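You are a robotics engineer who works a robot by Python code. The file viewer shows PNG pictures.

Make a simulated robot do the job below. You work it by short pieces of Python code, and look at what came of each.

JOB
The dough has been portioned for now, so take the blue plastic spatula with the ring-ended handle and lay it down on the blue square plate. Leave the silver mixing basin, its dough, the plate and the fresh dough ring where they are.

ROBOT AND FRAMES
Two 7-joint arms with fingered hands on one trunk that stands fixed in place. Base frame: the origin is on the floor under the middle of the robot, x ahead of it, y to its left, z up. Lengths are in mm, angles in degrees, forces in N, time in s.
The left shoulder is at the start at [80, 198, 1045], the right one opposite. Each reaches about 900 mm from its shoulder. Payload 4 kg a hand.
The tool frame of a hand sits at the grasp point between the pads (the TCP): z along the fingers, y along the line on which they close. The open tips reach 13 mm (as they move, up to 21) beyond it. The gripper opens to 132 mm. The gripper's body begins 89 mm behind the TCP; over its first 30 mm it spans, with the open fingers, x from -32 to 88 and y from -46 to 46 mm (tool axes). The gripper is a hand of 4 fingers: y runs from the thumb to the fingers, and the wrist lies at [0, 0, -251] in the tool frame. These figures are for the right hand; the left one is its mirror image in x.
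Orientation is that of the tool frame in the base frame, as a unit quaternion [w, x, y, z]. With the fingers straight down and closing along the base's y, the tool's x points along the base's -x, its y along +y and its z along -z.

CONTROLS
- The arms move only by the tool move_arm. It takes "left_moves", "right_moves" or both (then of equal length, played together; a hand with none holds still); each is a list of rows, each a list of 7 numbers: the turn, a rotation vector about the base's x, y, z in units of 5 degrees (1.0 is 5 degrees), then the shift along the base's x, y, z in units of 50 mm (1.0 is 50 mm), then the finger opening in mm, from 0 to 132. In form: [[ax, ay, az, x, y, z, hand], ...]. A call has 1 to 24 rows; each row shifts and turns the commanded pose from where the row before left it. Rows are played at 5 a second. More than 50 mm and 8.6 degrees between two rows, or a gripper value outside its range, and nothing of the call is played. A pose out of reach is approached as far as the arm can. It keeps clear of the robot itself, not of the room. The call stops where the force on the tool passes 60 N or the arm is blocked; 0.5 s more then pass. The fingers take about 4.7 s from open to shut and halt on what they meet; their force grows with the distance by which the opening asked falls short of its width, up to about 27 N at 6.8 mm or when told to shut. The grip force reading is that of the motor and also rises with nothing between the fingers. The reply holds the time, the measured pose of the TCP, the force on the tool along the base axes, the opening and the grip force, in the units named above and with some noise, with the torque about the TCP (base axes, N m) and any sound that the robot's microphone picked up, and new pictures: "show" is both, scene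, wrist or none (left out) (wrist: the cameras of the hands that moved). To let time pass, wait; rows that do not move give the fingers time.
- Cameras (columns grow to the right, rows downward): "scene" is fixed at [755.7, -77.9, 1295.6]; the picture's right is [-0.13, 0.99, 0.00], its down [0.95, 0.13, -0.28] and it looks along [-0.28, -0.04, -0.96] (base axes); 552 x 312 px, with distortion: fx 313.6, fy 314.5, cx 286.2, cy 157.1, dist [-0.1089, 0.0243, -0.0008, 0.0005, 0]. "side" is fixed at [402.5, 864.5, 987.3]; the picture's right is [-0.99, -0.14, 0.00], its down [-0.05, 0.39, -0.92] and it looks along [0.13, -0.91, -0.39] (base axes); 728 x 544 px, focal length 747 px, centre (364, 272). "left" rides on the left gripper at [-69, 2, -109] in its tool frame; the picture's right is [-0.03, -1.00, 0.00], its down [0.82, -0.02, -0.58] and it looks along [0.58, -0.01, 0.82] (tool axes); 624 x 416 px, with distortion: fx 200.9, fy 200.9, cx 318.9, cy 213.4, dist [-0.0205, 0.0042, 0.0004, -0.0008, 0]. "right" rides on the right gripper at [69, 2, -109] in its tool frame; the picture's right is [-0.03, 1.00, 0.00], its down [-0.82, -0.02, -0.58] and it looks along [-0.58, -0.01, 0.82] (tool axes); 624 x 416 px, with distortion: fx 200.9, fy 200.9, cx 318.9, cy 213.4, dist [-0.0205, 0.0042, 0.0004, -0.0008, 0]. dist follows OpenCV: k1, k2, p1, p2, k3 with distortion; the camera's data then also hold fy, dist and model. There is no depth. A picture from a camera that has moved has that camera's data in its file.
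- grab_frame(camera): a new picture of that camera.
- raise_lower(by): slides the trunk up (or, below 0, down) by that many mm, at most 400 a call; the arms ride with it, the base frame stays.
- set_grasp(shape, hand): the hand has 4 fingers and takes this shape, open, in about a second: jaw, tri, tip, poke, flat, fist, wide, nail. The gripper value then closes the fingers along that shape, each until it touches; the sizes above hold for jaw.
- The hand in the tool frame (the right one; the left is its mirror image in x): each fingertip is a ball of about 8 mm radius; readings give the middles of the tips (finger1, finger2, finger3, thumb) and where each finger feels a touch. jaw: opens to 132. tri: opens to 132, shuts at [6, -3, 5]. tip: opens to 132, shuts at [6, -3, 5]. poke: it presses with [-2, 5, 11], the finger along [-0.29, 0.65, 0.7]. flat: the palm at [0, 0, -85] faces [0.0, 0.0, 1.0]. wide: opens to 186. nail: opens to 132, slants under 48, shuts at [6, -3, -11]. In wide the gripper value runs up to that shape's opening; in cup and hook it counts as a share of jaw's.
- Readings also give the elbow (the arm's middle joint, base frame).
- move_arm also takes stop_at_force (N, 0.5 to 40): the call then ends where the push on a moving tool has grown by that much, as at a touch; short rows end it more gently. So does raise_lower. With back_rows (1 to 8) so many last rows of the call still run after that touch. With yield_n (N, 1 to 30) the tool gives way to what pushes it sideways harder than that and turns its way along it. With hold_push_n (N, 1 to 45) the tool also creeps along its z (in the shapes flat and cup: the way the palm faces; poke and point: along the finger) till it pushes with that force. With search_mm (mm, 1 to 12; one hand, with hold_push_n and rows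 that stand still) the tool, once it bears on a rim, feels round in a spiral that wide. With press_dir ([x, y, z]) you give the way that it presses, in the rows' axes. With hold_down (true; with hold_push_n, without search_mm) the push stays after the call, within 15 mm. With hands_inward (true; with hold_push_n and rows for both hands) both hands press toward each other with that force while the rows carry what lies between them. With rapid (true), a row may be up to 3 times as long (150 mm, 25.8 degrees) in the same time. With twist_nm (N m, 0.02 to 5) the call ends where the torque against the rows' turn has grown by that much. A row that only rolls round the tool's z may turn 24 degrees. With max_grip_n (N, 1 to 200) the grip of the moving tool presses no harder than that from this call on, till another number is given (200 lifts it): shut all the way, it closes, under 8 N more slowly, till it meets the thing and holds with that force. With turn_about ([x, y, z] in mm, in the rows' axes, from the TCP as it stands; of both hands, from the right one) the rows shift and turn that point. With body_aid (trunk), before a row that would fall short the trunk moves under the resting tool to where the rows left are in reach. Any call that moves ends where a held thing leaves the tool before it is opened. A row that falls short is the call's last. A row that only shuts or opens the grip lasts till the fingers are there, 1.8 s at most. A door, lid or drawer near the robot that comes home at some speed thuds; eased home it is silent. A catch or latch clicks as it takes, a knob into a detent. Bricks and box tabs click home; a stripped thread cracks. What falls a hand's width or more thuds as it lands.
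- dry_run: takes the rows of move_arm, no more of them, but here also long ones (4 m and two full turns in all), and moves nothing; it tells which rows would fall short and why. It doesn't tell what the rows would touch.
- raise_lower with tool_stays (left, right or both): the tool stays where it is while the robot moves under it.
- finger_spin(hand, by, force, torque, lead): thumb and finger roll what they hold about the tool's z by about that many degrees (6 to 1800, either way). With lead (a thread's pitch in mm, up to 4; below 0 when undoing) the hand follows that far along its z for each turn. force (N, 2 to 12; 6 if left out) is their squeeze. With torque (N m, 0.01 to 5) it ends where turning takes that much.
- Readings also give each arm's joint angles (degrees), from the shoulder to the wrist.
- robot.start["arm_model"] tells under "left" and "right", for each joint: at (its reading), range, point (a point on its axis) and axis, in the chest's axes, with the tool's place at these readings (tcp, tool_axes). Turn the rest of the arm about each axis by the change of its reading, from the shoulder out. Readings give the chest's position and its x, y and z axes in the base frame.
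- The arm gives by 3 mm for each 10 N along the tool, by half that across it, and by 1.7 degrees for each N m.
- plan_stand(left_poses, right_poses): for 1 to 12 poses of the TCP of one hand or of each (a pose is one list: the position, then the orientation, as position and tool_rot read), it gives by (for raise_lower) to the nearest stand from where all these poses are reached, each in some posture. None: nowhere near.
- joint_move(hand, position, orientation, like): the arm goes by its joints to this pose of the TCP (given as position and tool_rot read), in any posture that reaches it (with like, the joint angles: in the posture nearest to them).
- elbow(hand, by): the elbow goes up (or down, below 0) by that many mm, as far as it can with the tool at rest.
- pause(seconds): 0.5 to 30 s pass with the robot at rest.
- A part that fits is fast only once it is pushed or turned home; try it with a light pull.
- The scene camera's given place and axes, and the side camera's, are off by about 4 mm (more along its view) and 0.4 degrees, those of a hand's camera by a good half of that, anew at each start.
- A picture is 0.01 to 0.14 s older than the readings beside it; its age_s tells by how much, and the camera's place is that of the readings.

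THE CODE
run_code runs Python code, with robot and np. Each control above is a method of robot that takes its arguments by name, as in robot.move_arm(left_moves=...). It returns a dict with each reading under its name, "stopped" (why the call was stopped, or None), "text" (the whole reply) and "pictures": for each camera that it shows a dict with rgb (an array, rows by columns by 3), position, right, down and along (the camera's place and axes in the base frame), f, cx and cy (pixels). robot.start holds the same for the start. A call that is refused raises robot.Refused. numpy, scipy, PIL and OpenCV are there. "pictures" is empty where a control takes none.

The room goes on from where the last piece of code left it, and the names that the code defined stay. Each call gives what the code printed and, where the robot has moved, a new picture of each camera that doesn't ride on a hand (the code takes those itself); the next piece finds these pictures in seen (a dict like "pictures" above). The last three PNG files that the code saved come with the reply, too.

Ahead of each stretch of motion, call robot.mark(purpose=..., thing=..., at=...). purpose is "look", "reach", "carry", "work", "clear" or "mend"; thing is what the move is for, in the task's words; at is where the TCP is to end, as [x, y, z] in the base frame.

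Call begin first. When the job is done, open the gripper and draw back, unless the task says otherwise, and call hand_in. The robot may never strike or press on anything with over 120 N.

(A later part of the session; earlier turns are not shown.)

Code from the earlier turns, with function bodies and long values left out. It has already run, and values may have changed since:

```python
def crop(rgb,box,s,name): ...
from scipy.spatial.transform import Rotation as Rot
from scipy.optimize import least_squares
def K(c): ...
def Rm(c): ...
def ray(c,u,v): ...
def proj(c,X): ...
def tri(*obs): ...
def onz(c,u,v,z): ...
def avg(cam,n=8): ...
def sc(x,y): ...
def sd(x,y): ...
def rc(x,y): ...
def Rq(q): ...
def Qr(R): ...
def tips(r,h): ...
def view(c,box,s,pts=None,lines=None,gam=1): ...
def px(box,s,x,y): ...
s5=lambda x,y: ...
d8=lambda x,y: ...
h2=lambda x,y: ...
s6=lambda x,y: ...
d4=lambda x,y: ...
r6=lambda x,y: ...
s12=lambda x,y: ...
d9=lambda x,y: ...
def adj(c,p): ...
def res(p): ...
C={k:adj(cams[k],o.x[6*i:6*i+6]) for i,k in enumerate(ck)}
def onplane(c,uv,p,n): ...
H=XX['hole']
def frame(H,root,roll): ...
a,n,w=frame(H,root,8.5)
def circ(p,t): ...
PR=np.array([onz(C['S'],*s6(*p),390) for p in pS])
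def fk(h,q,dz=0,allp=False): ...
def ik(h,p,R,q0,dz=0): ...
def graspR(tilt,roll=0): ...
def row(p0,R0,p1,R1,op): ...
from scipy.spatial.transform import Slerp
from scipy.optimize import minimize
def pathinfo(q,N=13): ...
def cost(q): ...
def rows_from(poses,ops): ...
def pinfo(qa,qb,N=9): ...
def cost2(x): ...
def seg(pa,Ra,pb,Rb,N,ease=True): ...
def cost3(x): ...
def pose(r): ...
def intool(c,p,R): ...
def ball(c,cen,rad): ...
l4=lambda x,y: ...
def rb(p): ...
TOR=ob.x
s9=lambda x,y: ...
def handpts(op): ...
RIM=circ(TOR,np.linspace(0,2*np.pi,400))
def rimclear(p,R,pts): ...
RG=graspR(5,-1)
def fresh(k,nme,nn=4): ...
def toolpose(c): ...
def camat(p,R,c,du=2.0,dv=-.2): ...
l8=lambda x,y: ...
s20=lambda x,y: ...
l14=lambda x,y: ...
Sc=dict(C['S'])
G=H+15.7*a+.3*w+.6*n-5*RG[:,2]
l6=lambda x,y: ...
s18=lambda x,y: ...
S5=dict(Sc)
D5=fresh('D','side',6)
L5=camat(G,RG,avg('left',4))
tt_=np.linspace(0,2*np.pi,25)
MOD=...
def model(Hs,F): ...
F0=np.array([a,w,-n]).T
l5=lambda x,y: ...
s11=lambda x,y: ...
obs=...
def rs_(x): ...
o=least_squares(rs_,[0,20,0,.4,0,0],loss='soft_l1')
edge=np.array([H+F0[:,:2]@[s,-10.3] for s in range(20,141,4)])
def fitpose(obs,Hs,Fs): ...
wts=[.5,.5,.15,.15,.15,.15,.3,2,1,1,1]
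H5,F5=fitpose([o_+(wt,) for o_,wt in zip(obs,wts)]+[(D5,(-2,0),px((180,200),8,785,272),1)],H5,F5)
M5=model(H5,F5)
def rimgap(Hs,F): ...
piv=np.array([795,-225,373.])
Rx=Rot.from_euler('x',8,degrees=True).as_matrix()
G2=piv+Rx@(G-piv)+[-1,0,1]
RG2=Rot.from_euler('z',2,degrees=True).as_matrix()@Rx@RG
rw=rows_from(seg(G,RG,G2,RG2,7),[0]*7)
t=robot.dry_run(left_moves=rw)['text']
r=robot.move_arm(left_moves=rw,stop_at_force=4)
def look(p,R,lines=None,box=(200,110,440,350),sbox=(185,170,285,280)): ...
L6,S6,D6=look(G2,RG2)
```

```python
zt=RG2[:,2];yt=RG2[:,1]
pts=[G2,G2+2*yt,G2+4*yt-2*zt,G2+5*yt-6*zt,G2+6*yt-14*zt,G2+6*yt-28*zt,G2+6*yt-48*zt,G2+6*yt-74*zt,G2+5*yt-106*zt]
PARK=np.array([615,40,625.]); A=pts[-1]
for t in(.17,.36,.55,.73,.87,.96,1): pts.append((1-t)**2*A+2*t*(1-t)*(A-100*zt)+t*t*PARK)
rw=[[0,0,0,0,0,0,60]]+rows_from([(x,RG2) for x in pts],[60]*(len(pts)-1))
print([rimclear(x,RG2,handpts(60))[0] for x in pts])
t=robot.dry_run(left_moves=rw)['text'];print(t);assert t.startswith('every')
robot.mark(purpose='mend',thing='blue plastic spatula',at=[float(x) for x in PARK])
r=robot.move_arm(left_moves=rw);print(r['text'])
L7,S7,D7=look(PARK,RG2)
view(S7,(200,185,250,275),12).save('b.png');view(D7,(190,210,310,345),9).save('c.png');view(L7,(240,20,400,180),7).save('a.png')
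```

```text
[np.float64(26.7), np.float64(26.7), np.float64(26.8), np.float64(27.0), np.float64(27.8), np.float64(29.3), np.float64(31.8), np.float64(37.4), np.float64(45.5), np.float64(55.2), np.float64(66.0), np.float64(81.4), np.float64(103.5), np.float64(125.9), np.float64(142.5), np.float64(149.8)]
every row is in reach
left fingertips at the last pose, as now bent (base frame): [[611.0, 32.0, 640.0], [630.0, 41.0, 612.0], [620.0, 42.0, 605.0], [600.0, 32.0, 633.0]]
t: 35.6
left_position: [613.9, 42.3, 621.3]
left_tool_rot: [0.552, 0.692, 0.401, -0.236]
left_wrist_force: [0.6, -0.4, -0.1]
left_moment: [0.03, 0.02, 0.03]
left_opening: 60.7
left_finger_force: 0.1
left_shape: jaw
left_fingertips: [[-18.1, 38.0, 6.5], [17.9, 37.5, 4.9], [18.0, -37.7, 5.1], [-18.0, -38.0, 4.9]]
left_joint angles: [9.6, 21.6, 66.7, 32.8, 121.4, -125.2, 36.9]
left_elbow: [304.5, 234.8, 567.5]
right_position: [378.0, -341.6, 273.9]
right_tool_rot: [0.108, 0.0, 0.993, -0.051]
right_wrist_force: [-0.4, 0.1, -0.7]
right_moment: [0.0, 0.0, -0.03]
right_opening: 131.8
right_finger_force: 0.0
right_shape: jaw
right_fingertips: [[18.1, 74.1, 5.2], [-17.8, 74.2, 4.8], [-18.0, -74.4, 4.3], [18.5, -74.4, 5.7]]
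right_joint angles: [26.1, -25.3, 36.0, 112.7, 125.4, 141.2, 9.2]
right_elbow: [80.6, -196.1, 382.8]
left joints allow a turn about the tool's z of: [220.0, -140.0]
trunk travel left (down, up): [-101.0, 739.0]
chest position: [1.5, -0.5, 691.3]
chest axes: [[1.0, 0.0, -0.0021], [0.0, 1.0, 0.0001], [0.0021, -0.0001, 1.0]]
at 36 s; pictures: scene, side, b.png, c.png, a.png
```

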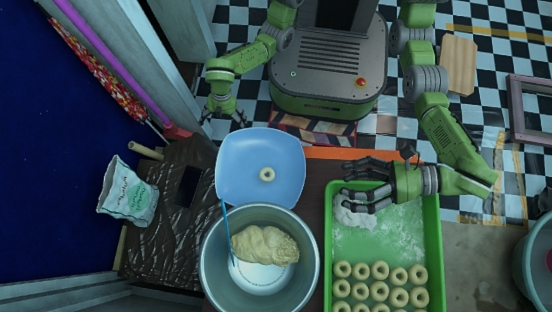

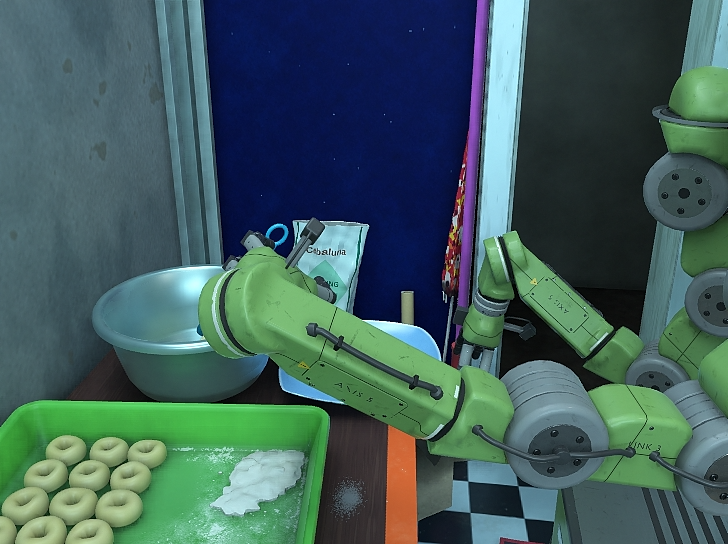

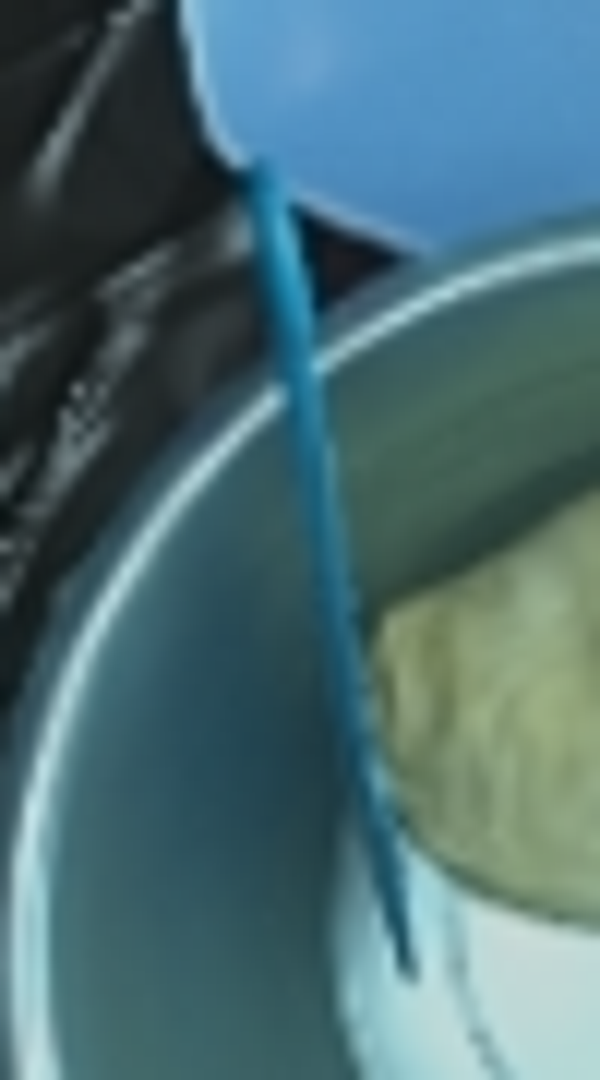

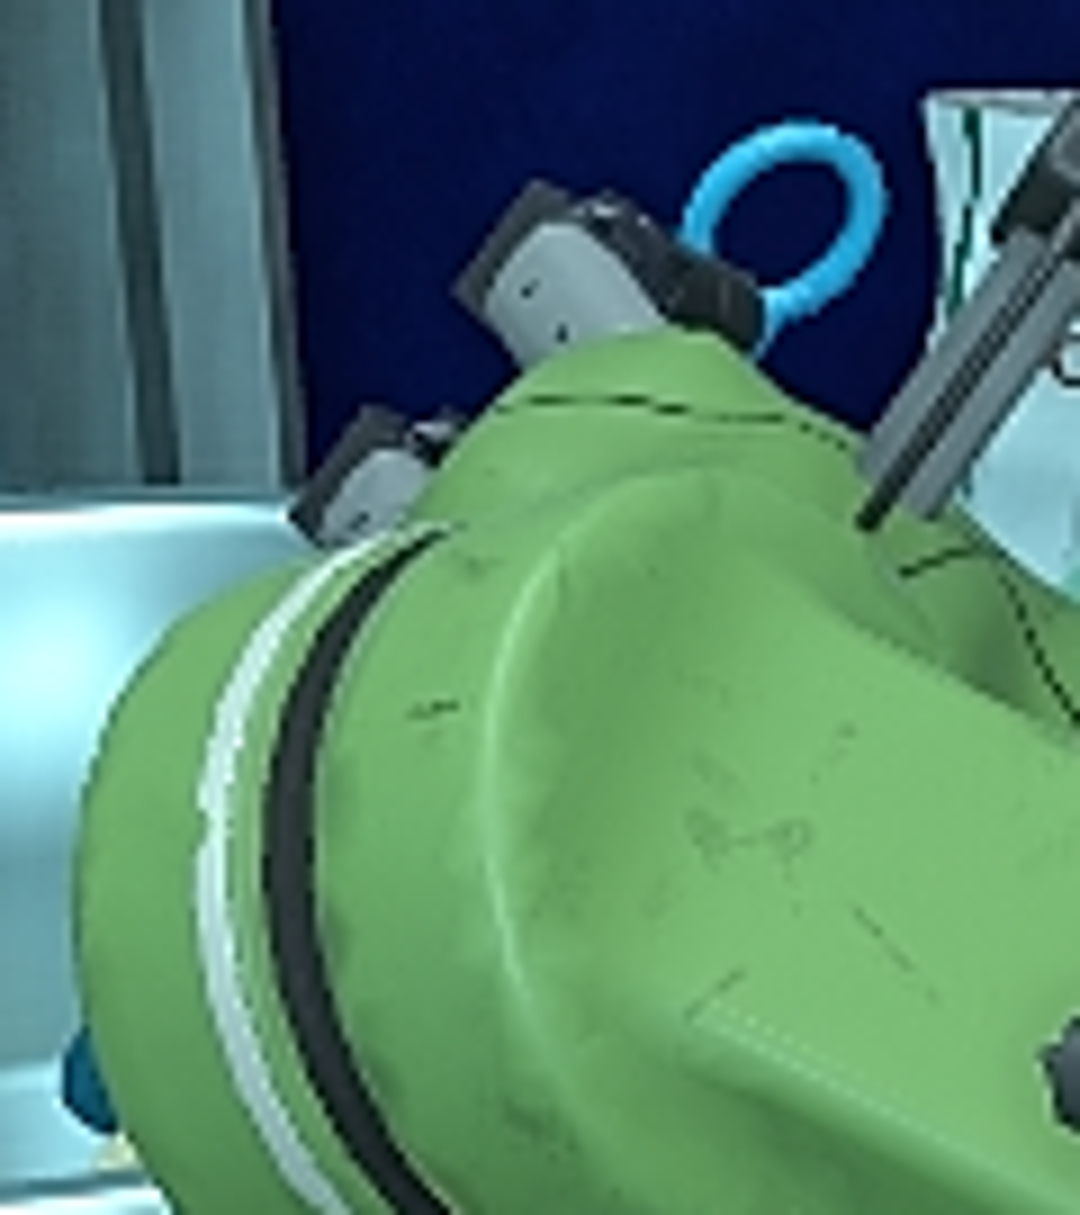

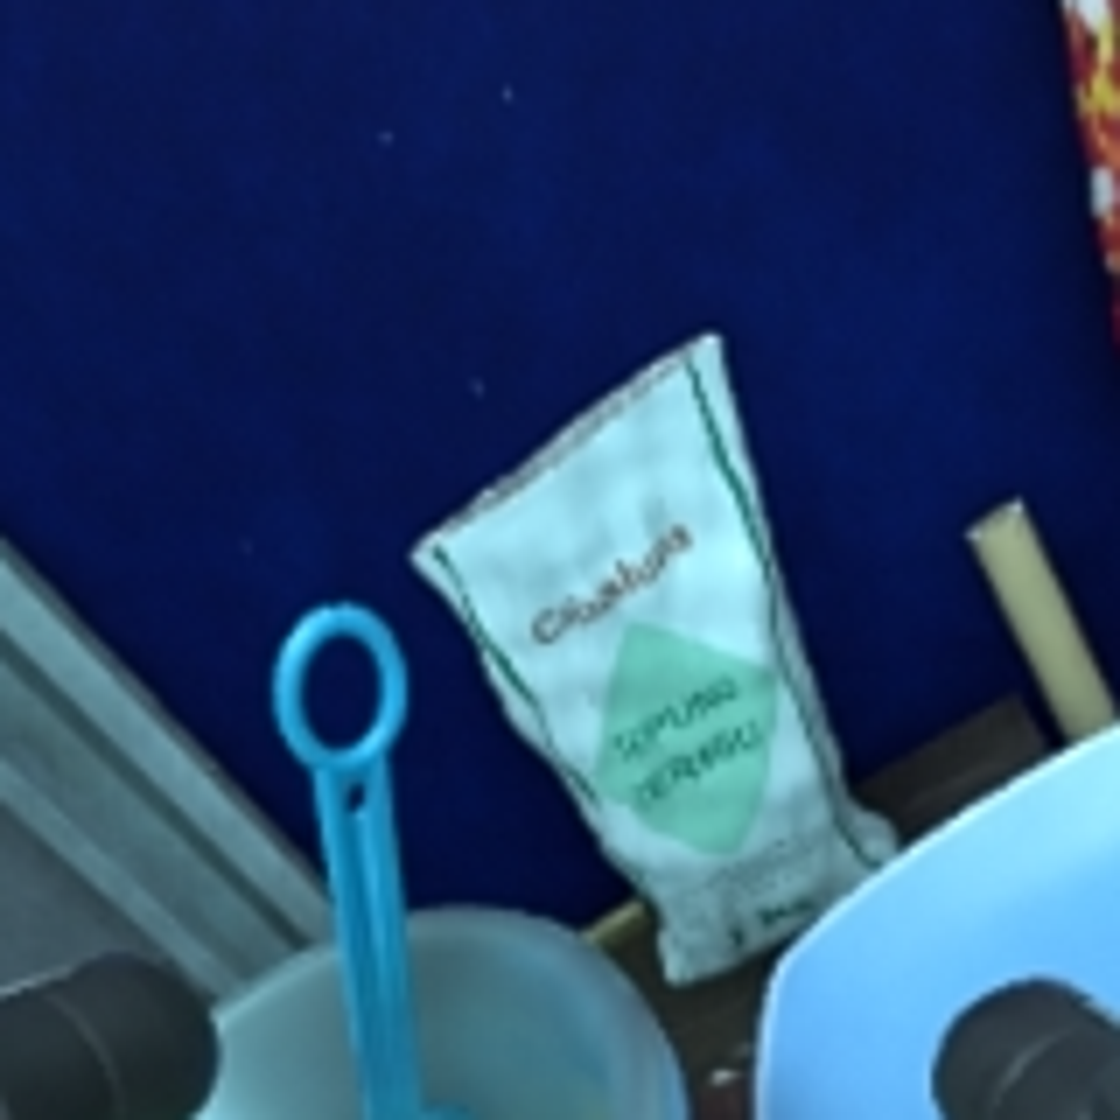

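```python
o1,d1=ray(Sc,*s12(263,180));_,d2=ray(Sc,*s12(347,680));n2=np.cross(d1,d2);n2/=np.linalg.norm(n2);n2*=np.sign(n2[1])
rc2=onplane(C['D'],d9(784,222),o1,n2);root2=onplane(C['D'],px((180,200),8,430,803),o1,n2)
a2=(root2-rc2)/np.linalg.norm(root2-rc2);w2=np.cross(a2,n2);H2=rc2+1.5*a2;F2=np.array([a2,w2,-n2]).T
print(H2,root2,np.linalg.norm(root2-rc2),a2,w2,n2,rimgap(H2,F2))
print(tri((Sc,*s12(276,255)),(camat(*pose(r),L7),*px((240,20),7,340,686))))
M2=model(H2,F2);view(L6,(200,110,440,350),4,lines=M2,gam=.7).save('a.png');view(D6,(180,200,320,350),6,lines=M2).save('b.png')
def pinchR(F,beta):
    a_,w_,n_=F[:,0],F[:,1],-F[:,2];b=np.radians(beta);z=np.cos(b)*a_+np.sin(b)*w_;return np.array([np.cross(n_,z),n_,z]).T
PIN=np.array([6,-3,5.])
def placeF(yaw,inc):
    y,i=np.radians([yaw,inc]);a_=np.array([np.cos(y)*np.cos(i),np.sin(y)*np.cos(i),-np.sin(i)]);w_=np.array([-np.sin(y),np.cos(y),0]);return np.array([a_,w_,np.cross(a_,w_)]).T
for beta in(25,40):
  Rp=pinchR(F2,beta);Gp=H2+30*a2-Rp@PIN;Fp=placeF(-5,8);Rl=pinchR(Fp,beta);Gl=np.array([410,-212,396.])-Rl@PIN
  print('beta',beta,Gp,Rp[:,2],'wrist',Gp-251*Rp[:,2],Gl,Gl-251*Rl[:,2])
  for zc in(850,920,990):
    dz=zc-1044.3;q=np.array([20,-20,50,80,120,80,0.]);out=[]
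    sl=Slerp([0,1],Rot.from_matrix([Rp,Rl]))
    for pp,RR in [(Gp,Rp)]+[((Gp+[-40,-15,160])*(1-t)+t*Gl,sl(t).as_matrix()) for t in(0,.33,.66,1)]:
        q,e=ik('right',pp,RR,q,dz);print('  ',zc,q.round(),round(e,1),fk('right',q,dz,True)[2][3].round())
```

```text
[ 692.737 -227.148  573.861] [ 769.933 -220.401  457.628] 141.1955160349674 [ 0.553  0.048 -0.832] [0.765 0.368 0.529] [-0.332  0.929 -0.167] 16.0
(array([ 693.202, -226.07 ,  578.287]), [0.1, 0.1])
beta 25 [ 706.956 -222.031  556.039] [ 0.824  0.199 -0.53 ] wrist [ 500.149 -272.068  689.187] [ 402.902 -208.042  394.013] [ 169.245 -294.082  425.672]
   850 [  5.  28. -12. 112. 164.  90.  39.] 37.5 [ 240. -212.  551.]
   850 [ 13.  35.  -2. 119. 161. 121.  26.] 0.0 [ 294. -248.  594.]
   850 [  8.  11. -12. 143. 164.  96.  12.] 37.7 [ 144. -207.  517.]
   850 [ -6. -24. -12. 138. 164.  31.  25.] 77.0 [ -59. -211.  540.]
   850 [ 47. -20. -26. 118. 112. -79. 101.] 0.0 [-22. -87. 548.]
   920 [  3.  23. -12. 106. 164.  76.  45.] 54.5 [ 215. -204.  608.]
   920 [ 12.  32. -12. 124. 164. 109.  29.] 12.7 [ 257. -234.  632.]
   920 [  3.   3. -12. 137. 164.  78.  21.] 56.0 [  96. -198.  581.]
   920 [ 24. -12. -26. 128.  80. -48. 148.] 0.0 [ -21. -152.  602.]
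   920 [ 47. -14. -26. 101. 117. -79.  88.] 0.0 [  -1. -110.  604.]
   990 [  0.  20. -12.  97. 164.  60.  55.] 68.2 [ 196. -198.  671.]
   990 [  9.  25. -12. 122. 164.  98.  33.] 32.6 [ 223. -220.  683.]
   990 [ -1.  -4. -12. 127. 164.  56.  34.] 68.2 [  58. -198.  651.]
   990 [ 24. -10. -26. 113.  94. -44. 128.] 0.0 [  -8. -158.  667.]
   990 [ 47.  -5. -26.  78. 123. -81.  73.] 0.0 [  34. -148.  660.]
beta 40 [ 705.128 -222.776  555.527] [ 0.915  0.274 -0.297] wrist [ 475.527 -291.457  630.141] [ 402.121 -209.923  394.099] [ 198.378 -354.054  420.859]
   850 [  0.  20. -12. 116. 164.  67.  55.] 86.5 [ 195. -198.  530.]
   850 [ 10.  34. -12. 132. 164. 107.  35.] 50.6 [ 266. -230.  568.]
   850 [  2.   6. -12. 145. 164.  83.  22.] 104.1 [ 117. -199.  512.]
   850 [ -8. -21. -26. 136. 164.   4.  43.] 131.4 [ -75. -220.  551.]
   850 [  53.   -9.  -26.  112.  118. -105.  115.] 0.0 [  24. -124.  526.]
   920 [ -2.  14. -12. 105. 164.  44.  68.] 95.5 [ 164. -194.  591.]
   920 [  7.  25. -12. 131. 164.  94.  40.] 69.1 [ 223. -215.  613.]
   920 [ -4.  -7. -12. 134. 164.  46.  43.] 115.6 [  41. -200.  583.]
   920 [ 36.  -5. -26. 117. 105. -74. 141.] 0.0 [  25. -158.  590.]
   920 [  53.   -3.  -26.   93.  118. -104.  102.] 0.0 [  43. -149.  588.]
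   990 [ 13.  -9.  74.   2. 105. -33. 161.] 0.0 [ 217. -230.  785.]
   990 [ 17. -30.  95.  16.  99. -38. 172.] 60.7 [ 158. -221.  806.]
   990 [ 24. -49.  91.  32. 105. -51. 146.] 0.0 [  90. -202.  779.]
   990 [ 36. -41.  67.  31. 120. -75. 109.] 0.0 [  77. -196.  729.]
   990 [  53.  -18.   36.   21.  119. -101.   75.] 0.0 [ 100. -225.  682.]
at 36 s; pictures: a.png, b.png
```

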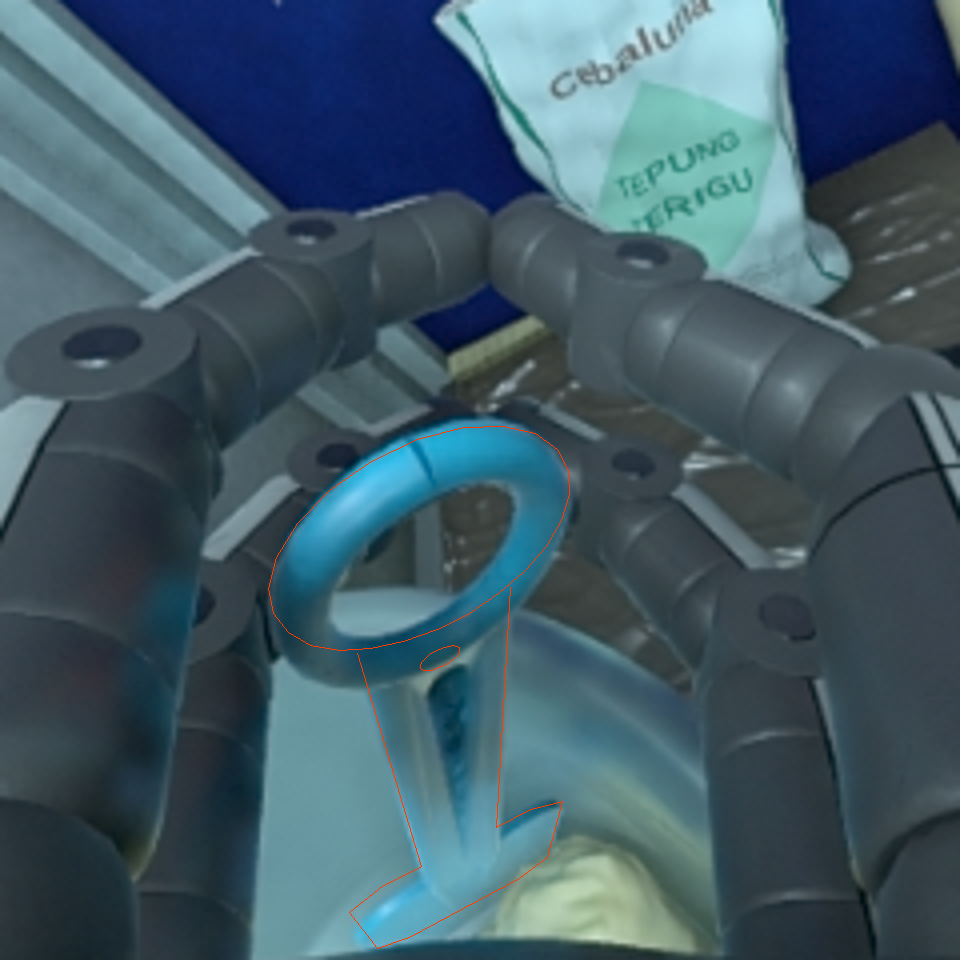

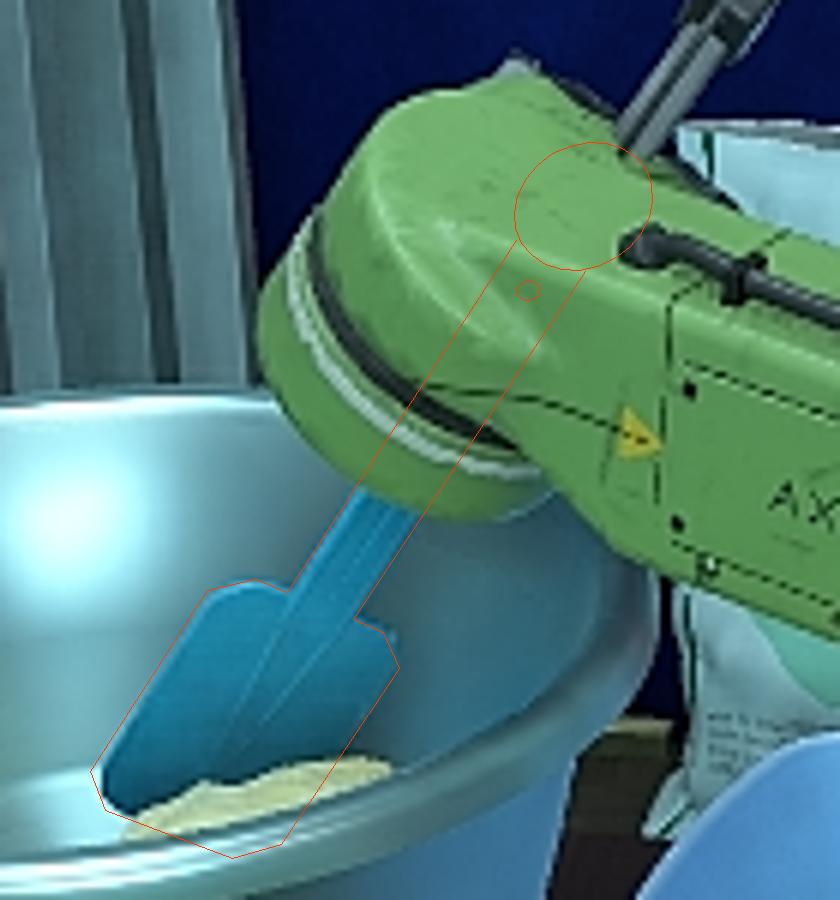

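```python
def pinchR(F,beta):
    a_,w_,n_=F[:,0],F[:,1],-F[:,2];b=np.radians(beta);z=np.cos(b)*a_+np.sin(b)*w_;return np.array([np.cross(-n_,z),-n_,z]).T
def ik3(p,R,q,dz,j3):
    def f(x):
        a_,b_=fk('right',np.r_[x[:2],j3,x[2:]],dz);return np.r_[a_-p,300*Rot.from_matrix(b_@R.T).as_rotvec()]
    o=least_squares(f,np.r_[q[:2],q[3:]]);return np.r_[o.x[:2],j3,o.x[2:]],np.linalg.norm(o.fun)
BETA=32
Rp=pinchR(F2,BETA);Gp=H2+30*a2-Rp@PIN;Fp=placeF(-5,8);Rl=pinchR(Fp,BETA);Gl=np.array([410,-212,396.])-Rl@PIN
sl=Slerp([0,1],Rot.from_matrix([Rp,Rl]))
for zc in(880,960):
    dz=zc-1044.3;q=np.array([10,0,40,70,50,-60,0.])
    for pp,RR in [(Gp,Rp)]+[((Gp+[-40,-15,160])*(1-t)+t*Gl,sl(t).as_matrix()) for t in(0,.25,.5,.75,1)]:
        q,e=ik3(pp,RR,q,dz,35);print('  ',zc,q.round(),round(e,1),fk('right',q,dz,True)[2][3].round())
ZC=960;dz=ZC-1044.3
pr=np.array(r['right_position'])+[0,0,ZC-692];Rr=Rq(r['right_tool_rot']);PP=Gp-70*Rp[:,2]
def pinfoR(qa,qb,N=9):
    F=[fk('right',qa+(qb-qa)*t,dz) for t in np.linspace(0,1,N)]; ps=np.array([f[0] for f in F]); Rs=Rot.from_matrix([f[1] for f in F])
    ls=[np.linalg.norm(ps[0]-pr),np.linalg.norm(np.diff(ps,axis=0),axis=1).sum(),np.linalg.norm(ps[-1]-PP)]
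    rs=[(Rs[0]*Rot.from_matrix(Rr).inv()).magnitude(),(Rs[1:]*Rs[:-1].inv()).magnitude().sum(),(Rot.from_matrix(Rp)*Rs[-1].inv()).magnitude()]
    return ps,Rs,np.array(ls),np.array(rs)
def costR(x):
    ps,Rs,ls,rs=pinfoR(x[:7],x[7:])
    return (ls.sum()+150*rs.sum()+.2*max(0,560-ps[:,2].min())**2+.2*max(0,-325-ps[:,1].min())**2+.2*max(0,105-np.linalg.norm(ps-H2,axis=1).min())**2)/10
o=minimize(costR,[20,-25,40,90,130,60,0,12,-5,40,80,60,-50,0],bounds=[(-20,50),(-55,60),(36,42),(28,135),(-100,148),(45,160),(-150,150),(-20,50),(-50,60),(25,55),(14,130),(-100,140),(-100,-45),(-150,150)],method='SLSQP',options={'maxiter':80})
qa,qb=o.x[:7],o.x[7:];ps,Rs,ls,rs=pinfoR(qa,qb);print(qa.round(),qb.round(),ls,np.degrees(rs));print(np.c_[ps.round(),Rs.as_matrix()[:,:,2].round(2)],PP)
```

```text
880 [ 13.  -2.  35.  76.  49. -60.  61.] 0.0 [ 191. -223.  590.]
   880 [ 17.   5.  35.  98.  57. -95.  87.] 0.0 [ 225. -241.  608.]
   880 [ 20. -17.  35. 106.  59. -75.  48.] 0.0 [ 115. -210.  571.]
   880 [ 26. -34.  35. 103.  76. -61.  -1.] 0.0 [  31. -174.  573.]
   880 [ 37. -42.  35.  91. 101. -69. -49.] 0.0 [   3. -140.  584.]
   880 [ 52. -41.  35.  73. 116. -92. -81.] 0.0 [  23. -125.  583.]
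   960 [ 13.  -4.  35.  62.  54. -46.  44.] 0.0 [ 185. -222.  668.]
   960 [ 17.  -3.  35.  93.  54. -79.  74.] 0.0 [ 184. -229.  668.]
   960 [ 20. -22.  35.  96.  61. -60.  32.] 0.0 [  89. -201.  649.]
   960 [ 26. -34.  35.  88.  85. -54. -22.] 0.0 [  31. -174.  653.]
   960 [ 37. -37.  35.  72. 110. -68. -66.] 0.0 [  23. -155.  657.]
   960 [ 52. -31.  35.  46. 119. -92. -97.] 0.0 [  56. -167.  651.]
[ -5. -55.  36.  98.  81.  45.  47.] [ 30. -45.  55.  74.  93. -45.  23.] [ 47.184 123.541 114.192] [109.832  67.526  26.449]
[[ 419.   -325.    559.      0.81   -0.56   -0.17]
 [ 446.   -316.    561.      0.86   -0.48   -0.16]
 [ 470.   -307.    562.      0.91   -0.39   -0.15]
 [ 490.   -300.    564.      0.94   -0.31   -0.15]
 [ 507.   -293.    566.      0.97   -0.22   -0.15]
 [ 521.   -288.    567.      0.98   -0.12   -0.15]
 [ 530.   -285.    568.      0.99   -0.03   -0.15]
 [ 534.   -283.    569.      0.98    0.06   -0.16]
 [ 534.   -283.    569.      0.97    0.15   -0.18]] [ 642.644 -247.907  575.952]
at 36 s; pictures: none, as the robot has not moved
```

```python
robot.mark(purpose='reach',thing='blue plastic spatula',at=[float(x) for x in Gp])
r=robot.raise_lower(by=268);print(r['stopped'],r['right_position'],r['left_position'],r['chest position'])
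r=robot.set_grasp(shape='tri',hand='right');print(r['text'])
pr=np.array(r['right_position']);Rr=Rq(r['right_tool_rot']);dz=r['chest position'][2]-1044.3
RH=np.array([[x,y,z] for x in(-35,35) for y,z in((-82,13),(82,13),(-75,-50),(75,-50),(-46,-138),(46,-138))]+[[x,y,z] for x in(60,100) for y in(-16,16) for z in(-100,-145)]+[[x,y,-251] for x in(-55,55) for y in(-55,55)],float)
sols=[]
for q7 in(60,-60):
    o=minimize(costR,[20,-25,40,90,130,60,q7,12,-5,40,80,60,-50,30],bounds=[(10,50),(-36,60),(36,42),(28,135),(-100,148),(50,160),(-150,150),(-20,50),(-30,60),(25,45),(14,130),(-100,140),(-100,-45),(-150,150)],method='SLSQP',options={'maxiter':80})
    qa,qb=o.x[:7],o.x[7:];ps,Rs,ls,rs=pinfoR(qa,qb);print(qa.round(),qb.round(),ls,np.degrees(rs));print(np.c_[ps.round(),Rs.as_matrix()[:,:,2].round(2),Rs.as_matrix()[:,:,0].round(2)][::2])
    sg=seg(pr,Rr,*fk('right',qa,dz),17);print('min y,z',np.min([(p_+RH@R_.T).min(0) for p_,R_ in sg],0),(pr+RH@Rr.T).min(0));sols.append((qa,qb))
    print(robot.dry_run(right_moves=rows_from(sg,[40]*17))['text'])
```

```text
None [377.2, -342.0, 541.7] [614.3, 42.8, 889.5] [1.9, -1.0, 958.0]
t: 40.2
left_position: [614.2, 42.8, 889.8]
left_tool_rot: [0.551, 0.692, 0.401, -0.238]
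left_wrist_force: [0.6, 0.9, 0.4]
left_moment: [-0.03, -0.02, -0.02]
left_opening: 60.7
left_finger_force: 0.0
left_shape: jaw
left_fingertips: [[-18.1, 38.0, 6.5], [17.9, 37.5, 4.9], [18.0, -37.7, 5.1], [-18.0, -38.0, 4.9]]
left_joint angles: [9.5, 21.8, 66.1, 33.5, 121.5, -125.4, 37.4]
left_elbow: [312.1, 235.0, 832.7]
right_position: [377.2, -342.0, 542.0]
right_tool_rot: [0.108, 0.0, 0.993, -0.051]
right_wrist_force: [-1.1, -0.7, -0.5]
right_moment: [0.0, 0.02, -0.02]
right_opening: 131.8
right_finger_force: 0.0
right_shape: tri
right_fingertips: [[18.1, 74.1, 5.2], [-17.8, 74.2, 4.8], [-18.0, -74.4, 4.3], [18.5, -74.4, 5.7]]
right_joint angles: [26.1, -26.4, 37.9, 111.6, 125.8, 140.6, 9.6]
right_elbow: [77.2, -194.0, 649.1]
trunk travel left (down, up): [-369.0, 471.0]
chest position: [1.8, -1.0, 958.0]
chest axes: [[1.0, 0.0, -0.002], [0.0, 1.0, 0.0001], [0.002, -0.0001, 1.0]]
[ 10. -36.  36. 102. 148.  50.  13.] [ 16. -30.  44.  58. 140. -45.  -1.] [143.696 187.541  71.961] [75.66  88.814 50.194]
[[ 519.   -331.    559.      0.8    -0.36   -0.48   -0.45   -0.89   -0.07]
 [ 557.   -340.    572.      0.89   -0.36   -0.27   -0.31   -0.93    0.21]
 [ 583.   -319.    579.      0.97   -0.25   -0.09   -0.17   -0.86    0.49]
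 [ 593.   -274.    576.      1.     -0.03    0.05   -0.06   -0.7     0.72]
 [ 582.   -213.    560.      0.96    0.23    0.12    0.01   -0.48    0.88]]
min y,z [ 248.265 -428.374  478.039] [ 248.265 -425.275  513.563]
every row is in reach
right fingertips at the last pose, as now bent (base frame): [[486.0, -329.0, 491.0], [502.0, -297.0, 493.0], [562.0, -337.0, 623.0], [546.0, -369.0, 620.0]]
[ 10. -36.  36. 102. 148.  50.  13.] [ 16. -30.  44.  58. 140. -45.  -1.] [143.673 187.632  71.523] [75.651 88.7   50.473]
[[ 519.   -331.    559.      0.8    -0.36   -0.48   -0.45   -0.89   -0.07]
 [ 556.   -340.    572.      0.89   -0.36   -0.27   -0.31   -0.93    0.21]
 [ 583.   -319.    580.      0.97   -0.25   -0.09   -0.17   -0.86    0.48]
 [ 593.   -274.    578.      1.     -0.03    0.05   -0.06   -0.7     0.71]
 [ 582.   -213.    562.      0.96    0.23    0.13    0.     -0.49    0.87]]
min y,z [ 248.265 -428.374  477.974] [ 248.265 -425.275  513.563]
every row is in reach
right fingertips at the last pose, as now bent (base frame): [[486.0, -329.0, 491.0], [502.0, -297.0, 493.0], [562.0, -337.0, 623.0], [546.0, -369.0, 620.0]]
at 40 s; pictures: scene, side
```

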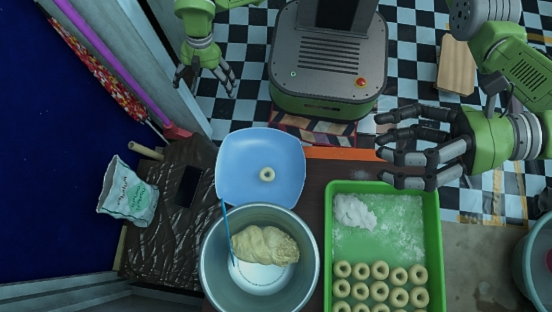

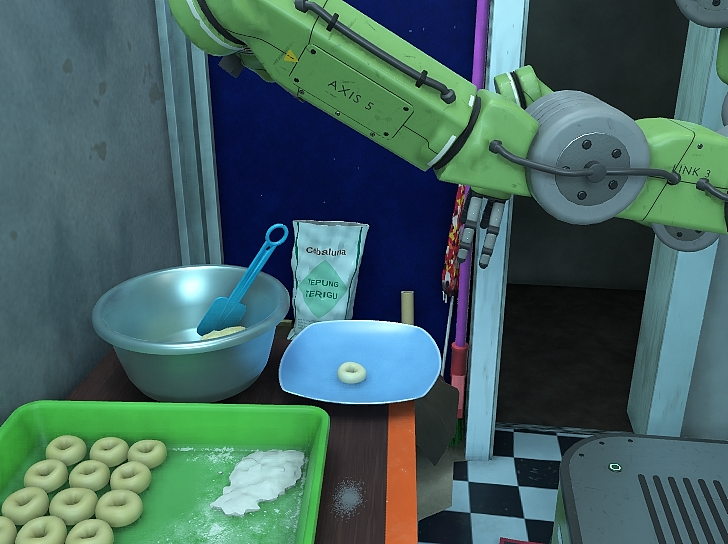

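```python
qa=np.array([8,-35,36,104,146,54,15.]);Pa,Ra=fk('right',qa,dz)
sg=seg(pr,Rr,Pa,Ra,17);print(Pa,np.min([(p_+RH@R_.T).min(0) for p_,R_ in sg],0))
rw=rows_from(sg,list(np.linspace(132,34,18)[1:]));t=robot.dry_run(right_moves=rw)['text'];print(t);assert t.startswith('every')
robot.mark(purpose='reach',thing='blue plastic spatula',at=[float(x) for x in Gp])
r=robot.move_arm(right_moves=rw)
def rep(r): print('\n'.join(l for l in r['text'].split('\n') if not l.startswith('left') and not l.startswith('chest axes')))
rep(r)
qa=np.array(r['right_joint angles']);dz=r['chest position'][2]-1044.3
def costB(x):
    ps,Rs,ls,rs=pinfoR(qa,x)
    ymin=min((p_+RH@R_.T)[:,1].min() for p_,R_ in zip(ps,Rs.as_matrix()))
    return (ls.sum()+150*rs.sum()+.2*max(0,570-ps[:,2].min())**2+.2*max(0,-415-ymin)**2+.2*max(0,115-np.linalg.norm(ps-H2,axis=1).min())**2)/10
o=minimize(costB,[16,-25,40,65,100,-45,20],bounds=[(-20,50),(-30,60),(25,45),(14,130),(-100,110),(-100,-45),(-150,150)],method='SLSQP');qb=o.x
ps,Rs,ls,rs=pinfoR(qa,qb);print(qb.round(),ls,np.degrees(rs));print(np.c_[ps.round(),Rs.as_matrix()[:,:,2].round(2),Rs.as_matrix()[:,:,0].round(2)])
print([(p_+RH@R_.T).min(0).round() for p_,R_ in zip(ps,Rs.as_matrix())])
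R8=avg('right',3);view(R8,(0,0,624,416),2,lines=M2+[PR]).save('a.png')
```

```text
[ 525.37  -322.102  577.167] [ 248.265 -426.569  491.94 ]
every row is in reach
right fingertips at the last pose, as now bent (base frame): [[494.0, -316.0, 509.0], [510.0, -284.0, 513.0], [566.0, -331.0, 642.0], [550.0, -363.0, 638.0]]
t: 44.0
right_position: [525.7, -320.4, 577.6]
right_tool_rot: [0.306, -0.419, 0.75, -0.409]
right_wrist_force: [-0.1, -1.1, -0.3]
right_moment: [-0.02, 0.01, -0.02]
right_opening: 33.6
right_finger_force: 0.1
right_shape: tri
right_fingertips: [[17.9, 23.0, 3.9], [-18.7, 23.7, 3.2], [-17.8, -22.8, 4.8], [18.3, -21.7, 3.6]]
right_joint angles: [7.8, -23.7, 15.6, 117.1, 145.6, 58.4, 12.3]
right_elbow: [24.1, -188.2, 633.7]
right joints allow a turn about the tool's z of: [160.0, -180.0]
trunk travel left (down, up): [-369.0, 471.0]
chest position: [1.7, -0.8, 958.0]
[ 23. -30.  41.  71. 110. -45.  41.] [152.678 246.579  62.747] [73.898 88.719 56.725]
[[ 524.   -321.    579.      0.8    -0.36   -0.48   -0.46   -0.88   -0.12]
 [ 540.   -349.    598.      0.84   -0.43   -0.33   -0.46   -0.89   -0.  ]
 [ 554.   -364.    618.      0.87   -0.45   -0.19   -0.44   -0.89    0.12]
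 [ 567.   -365.    633.      0.9    -0.42   -0.07   -0.39   -0.89    0.24]
 [ 578.   -355.    641.      0.94   -0.34    0.03   -0.33   -0.87    0.37]
 [ 588.   -334.    640.      0.97   -0.22    0.08   -0.23   -0.84    0.49]
 [ 593.   -306.    627.      0.99   -0.07    0.09   -0.11   -0.79    0.6 ]
 [ 591.   -274.    603.      0.99    0.1     0.05    0.03   -0.72    0.69]
 [ 581.   -240.    570.      0.96    0.26   -0.02    0.19   -0.63    0.75]]
[array([ 276., -382.,  497.]), array([ 288., -399.,  517.]), array([ 299., -408.,  531.]), array([ 309., -418.,  545.]), array([ 319., -419.,  553.]), array([ 329., -407.,  544.]), array([ 335., -388.,  527.]), array([ 334., -375.,  512.]), array([ 318., -381.,  489.])]
at 44 s; pictures: scene, side, a.png
```

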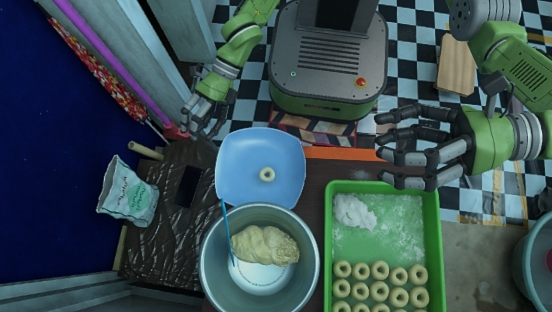

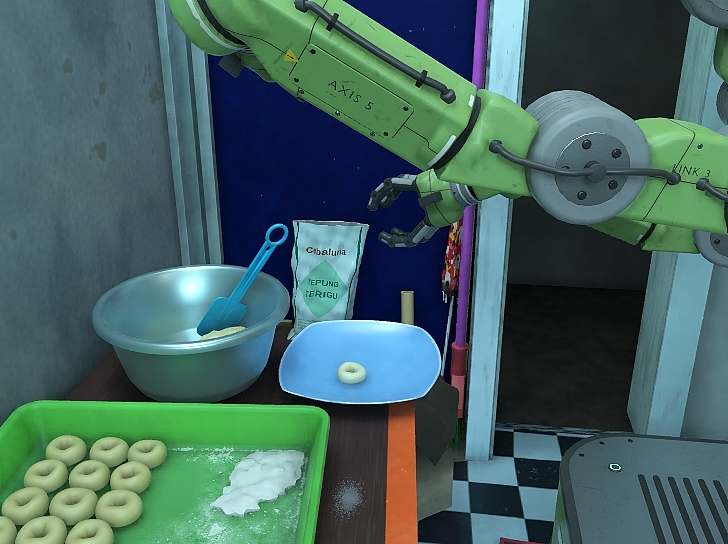

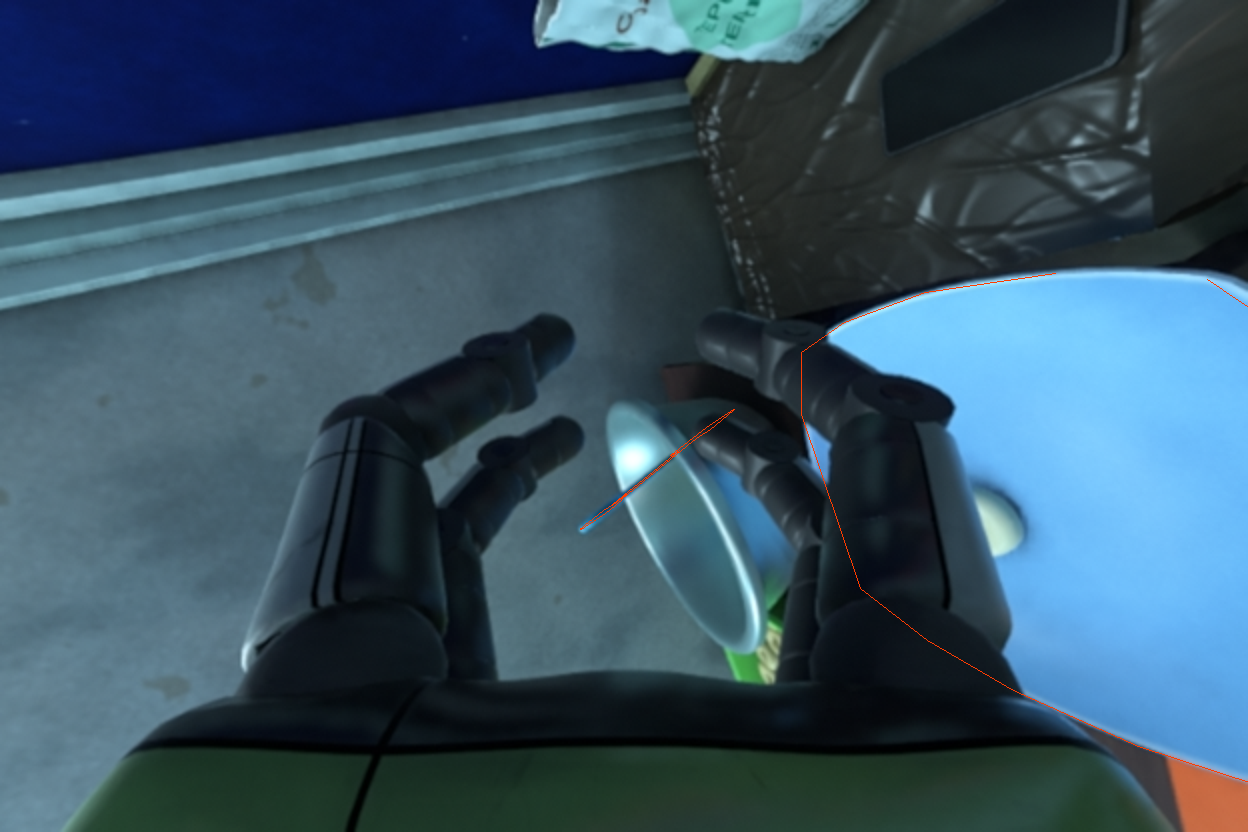

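```python
BETA=46;PIN=np.array([-18,0,5.]);S0=36
Rp=pinchR(F2,BETA);Gp=H2+S0*a2-Rp@PIN;PP=Gp-62*Rp[:,2]
Fp=placeF(-14,7);Rl=pinchR(Fp,BETA);Gl=np.array([410,-195,396.])-Rl@PIN
sl=Slerp([0,1],Rot.from_matrix([Rp,Rl]));q=np.array([10,0,40,70,80,-40,20.])
for pp,RR in [(PP,Rp),(Gp,Rp)]+[((Gp+[-40,-15,160])*(1-t)+t*Gl,sl(t).as_matrix()) for t in(0,.25,.5,.75,1)]:
    q,e=ik3(pp,RR,q,dz,25);print(q.round(),round(e,1),fk('right',q,dz,True)[2][3].round())
def costB(x):
    ps,Rs,ls,rs=pinfoR(qa,x)
    ymin=min((p_+RH@R_.T)[:,1].min() for p_,R_ in zip(ps,Rs.as_matrix()))
    return (ls.sum()+150*rs.sum()+.2*max(0,565-ps[:,2].min())**2+.2*max(0,-400-ymin)**2+.2*max(0,105-np.linalg.norm(ps-H2,axis=1).min())**2)/10
o=minimize(costB,[16,-25,30,75,100,-45,20],bounds=[(-20,50),(-30,60),(18,40),(14,130),(-100,125),(-100,-42),(-150,150)],method='SLSQP');qb=o.x
ps,Rs,ls,rs=pinfoR(qa,qb);print(qb.round(),ls,np.degrees(rs),PP);print(np.c_[ps.round(),Rs.as_matrix()[:,:,2].round(2),Rs.as_matrix()[:,:,0].round(2)])
mn=np.min([(p_+RH@R_.T).min(0) for p_,R_ in zip(ps,Rs.as_matrix())],0);print(mn)
assert mn[1]>-412 and mn[2]>460 and ps[:,0].max()<625
Pb,Rb=fk('right',qb,dz)
robot.mark(purpose='reach',thing='blue plastic spatula',at=[float(x) for x in Gp])
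r=robot.joint_move(hand='right',position=[float(x) for x in Pb],orientation=Qr(Rb),like=[float(x) for x in qb]);rep(r)
R9=avg('right',3);view(R9,(0,0,624,416),2,lines=M2+[RIM]).save('a.png')
```

```text
[ 19. -10.  25.  78.  79. -46.  22.] 0.0 [ 128. -215.  640.]
[ 14.   0.  25.  64.  81. -39.  16.] 0.0 [ 181. -223.  653.]
[ 18.  -2.  25.  97.  62. -63.  59.] 0.0 [ 168. -226.  650.]
[ 21. -18.  25.  97.  79. -55.  14.] 0.0 [  85. -199.  636.]
[ 27. -28.  25.  89. 101. -59. -31.] 0.0 [  35. -175.  640.]
[ 35. -31.  25.  75. 117. -75. -67.] 0.0 [  23. -157.  644.]
[ 49. -29.  25.  54. 121. -96. -95.] 0.0 [  43. -156.  641.]
[ 19. -23.  29.  73. 125. -42.  22.] [152.678 209.431  64.287] [73.898 86.361 49.673] [ 652.468 -241.422  574.52 ]
[[ 524.   -321.    579.      0.8    -0.36   -0.48   -0.46   -0.88   -0.12]
 [ 542.   -341.    590.      0.84   -0.41   -0.35   -0.43   -0.9     0.01]
 [ 558.   -351.    602.      0.88   -0.42   -0.23   -0.4    -0.91    0.14]
 [ 573.   -350.    611.      0.92   -0.38   -0.12   -0.34   -0.9     0.27]
 [ 585.   -340.    616.      0.95   -0.31   -0.02   -0.28   -0.87    0.4 ]
 [ 594.   -321.    614.      0.98   -0.21    0.05   -0.2    -0.83    0.52]
 [ 599.   -295.    606.      0.99   -0.08    0.09   -0.12   -0.77    0.63]
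 [ 598.   -264.    590.      0.99    0.07    0.1    -0.02   -0.69    0.72]
 [ 589.   -231.    568.      0.97    0.23    0.08    0.08   -0.6     0.8 ]]
[ 276.306 -404.964  470.535]
t: 46.6
right_position: [589.3, -230.1, 568.7]
right_tool_rot: [-0.313, 0.664, -0.137, 0.665]
right_wrist_force: [0.3, 0.2, 0.4]
right_moment: [-0.01, 0.02, -0.01]
right_opening: 32.2
right_finger_force: 0.0
right_shape: tri
right_fingertips: [[17.6, 24.2, 5.9], [-18.2, 24.2, 4.7], [-17.0, -25.0, 6.0], [17.6, -25.0, 6.0]]
right_joint angles: [19.1, -21.0, 24.7, 75.8, 124.2, -41.8, 22.5]
right_elbow: [66.7, -192.8, 641.6]
trunk travel left (down, up): [-369.0, 471.0]
chest position: [1.5, -0.5, 961.8]
at 47 s; pictures: scene, side, a.png
```

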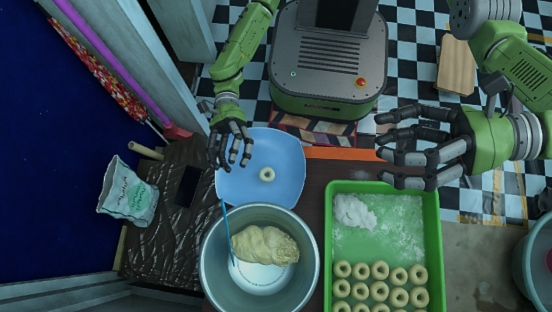

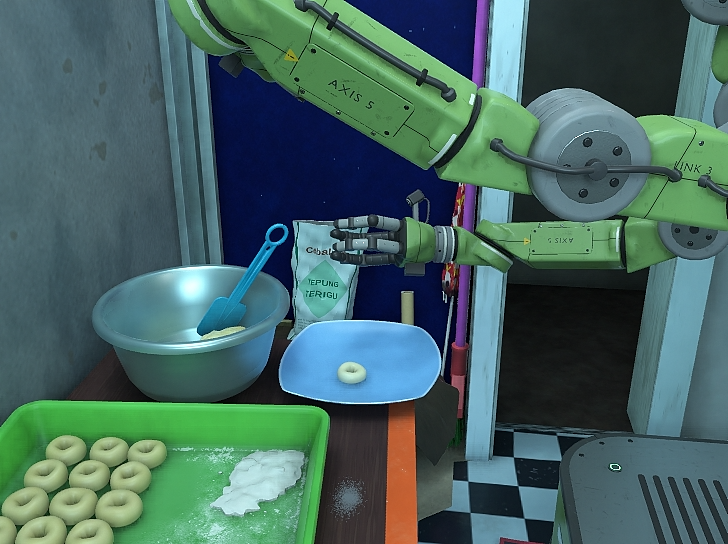

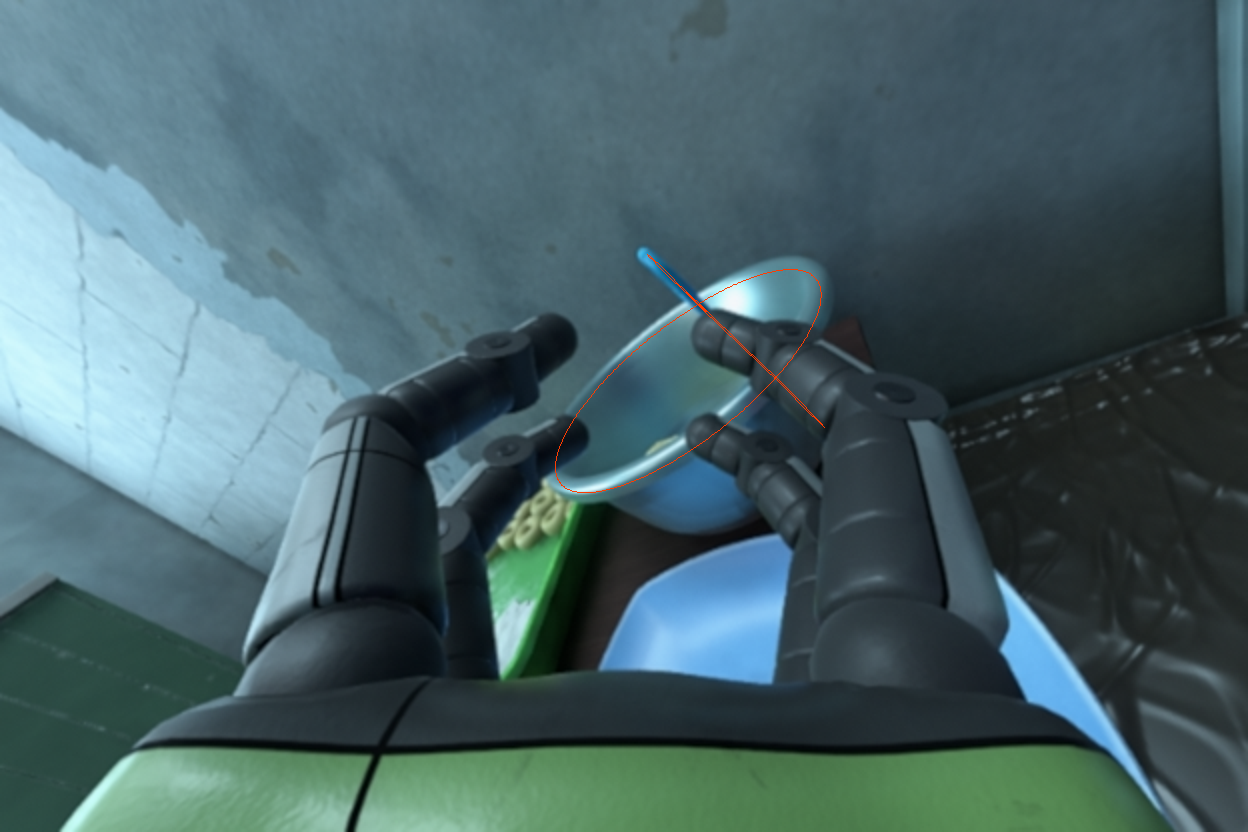

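```python
def poseR(r): return np.array(r['right_position']),Rq(r['right_tool_rot'])
p,R=poseR(r);p=(p+Pb)/2;P15=Gp-15*Rp[:,2]
sl=Slerp([0,1],Rot.from_matrix([R,Rp]));ctrl=PP-30*Rp[:,2]
sg=[(p,R)]
for t,u in zip((.06,.17,.3,.44,.58,.72,.86,1),(.07,.21,.37,.53,.69,.84,.95,1)):
    sg.append(((1-t)**2*p+2*t*(1-t)*ctrl+t*t*PP,sl(u).as_matrix()))
sg+=[(Gp-d*Rp[:,2],Rp) for d in(52,41,30,20,15)]
rw=rows_from(sg,[32]*(len(sg)-1));print((np.linalg.norm(np.array(rw)[:,:3],axis=1)*5).round(1))
t=robot.dry_run(right_moves=rw+[row(P15,Rp,Gp,Rp,32),row(Gp,Rp,Gp+[-40,-15,160],Rp,32),row(Gp+[-40,-15,160],Rp,Gl+[0,0,60],Rl,32),row(Gl+[0,0,60],Rl,Gl,Rl,32),row(Gl,Rl,Gl-70*Rl[:,2],Rl,32)])['text'];print(t);assert t.startswith('every')
robot.mark(purpose='reach',thing='blue plastic spatula',at=[float(x) for x in Gp])
r=robot.move_arm(right_moves=rw);rep(r)
def lookR(r,lines=None,sbox=(195,165,265,275),dbox=(220,195,340,305),s=(10,9)):
    Rc_=avg('right',3);S_=dict(Sc);S_['rgb']=avg('scene',6)['rgb'];D_=fresh('D','side',4);T=tips(r,'right')
    view(Rc_,(200,70,440,340),4,pts=T,lines=lines,gam=.7).save('a.png');view(S_,sbox,s[0],pts=T,lines=lines,gam=.7).save('b.png');view(D_,dbox,s[1],pts=T,lines=lines,gam=.7).save('c.png');return Rc_,S_,D_
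R10,S10,D10=lookR(r,M2)
```

```text
[3.5 6.9 7.9 7.9 7.9 7.4 5.5 2.5 0.  0.  0.  0.  0. ]
every row is in reach
right fingertips at the last pose, as now bent (base frame): [[336.0, -202.0, 430.0], [354.0, -233.0, 426.0], [349.0, -231.0, 377.0], [330.0, -201.0, 380.0]]
t: 49.5
right_position: [694.6, -225.9, 564.4]
right_tool_rot: [-0.047, 0.751, 0.184, 0.633]
right_wrist_force: [-0.1, 0.7, 0.9]
right_moment: [0.02, -0.02, -0.02]
right_opening: 30.4
right_finger_force: 0.1
right_shape: tri
right_fingertips: [[17.7, 24.3, 6.5], [-18.2, 22.9, 5.2], [-17.5, -24.1, 7.1], [18.0, -24.4, 4.8]]
right_joint angles: [15.4, -4.7, 29.2, 64.4, 82.2, -40.1, 15.3]
right_elbow: [164.9, -221.1, 655.8]
right joints allow a turn about the tool's z of: [190.0, -190.0]
trunk travel left (down, up): [-369.0, 471.0]
chest position: [1.9, -0.6, 961.8]
at 50 s; pictures: scene, side, a.png, b.png, c.png
```

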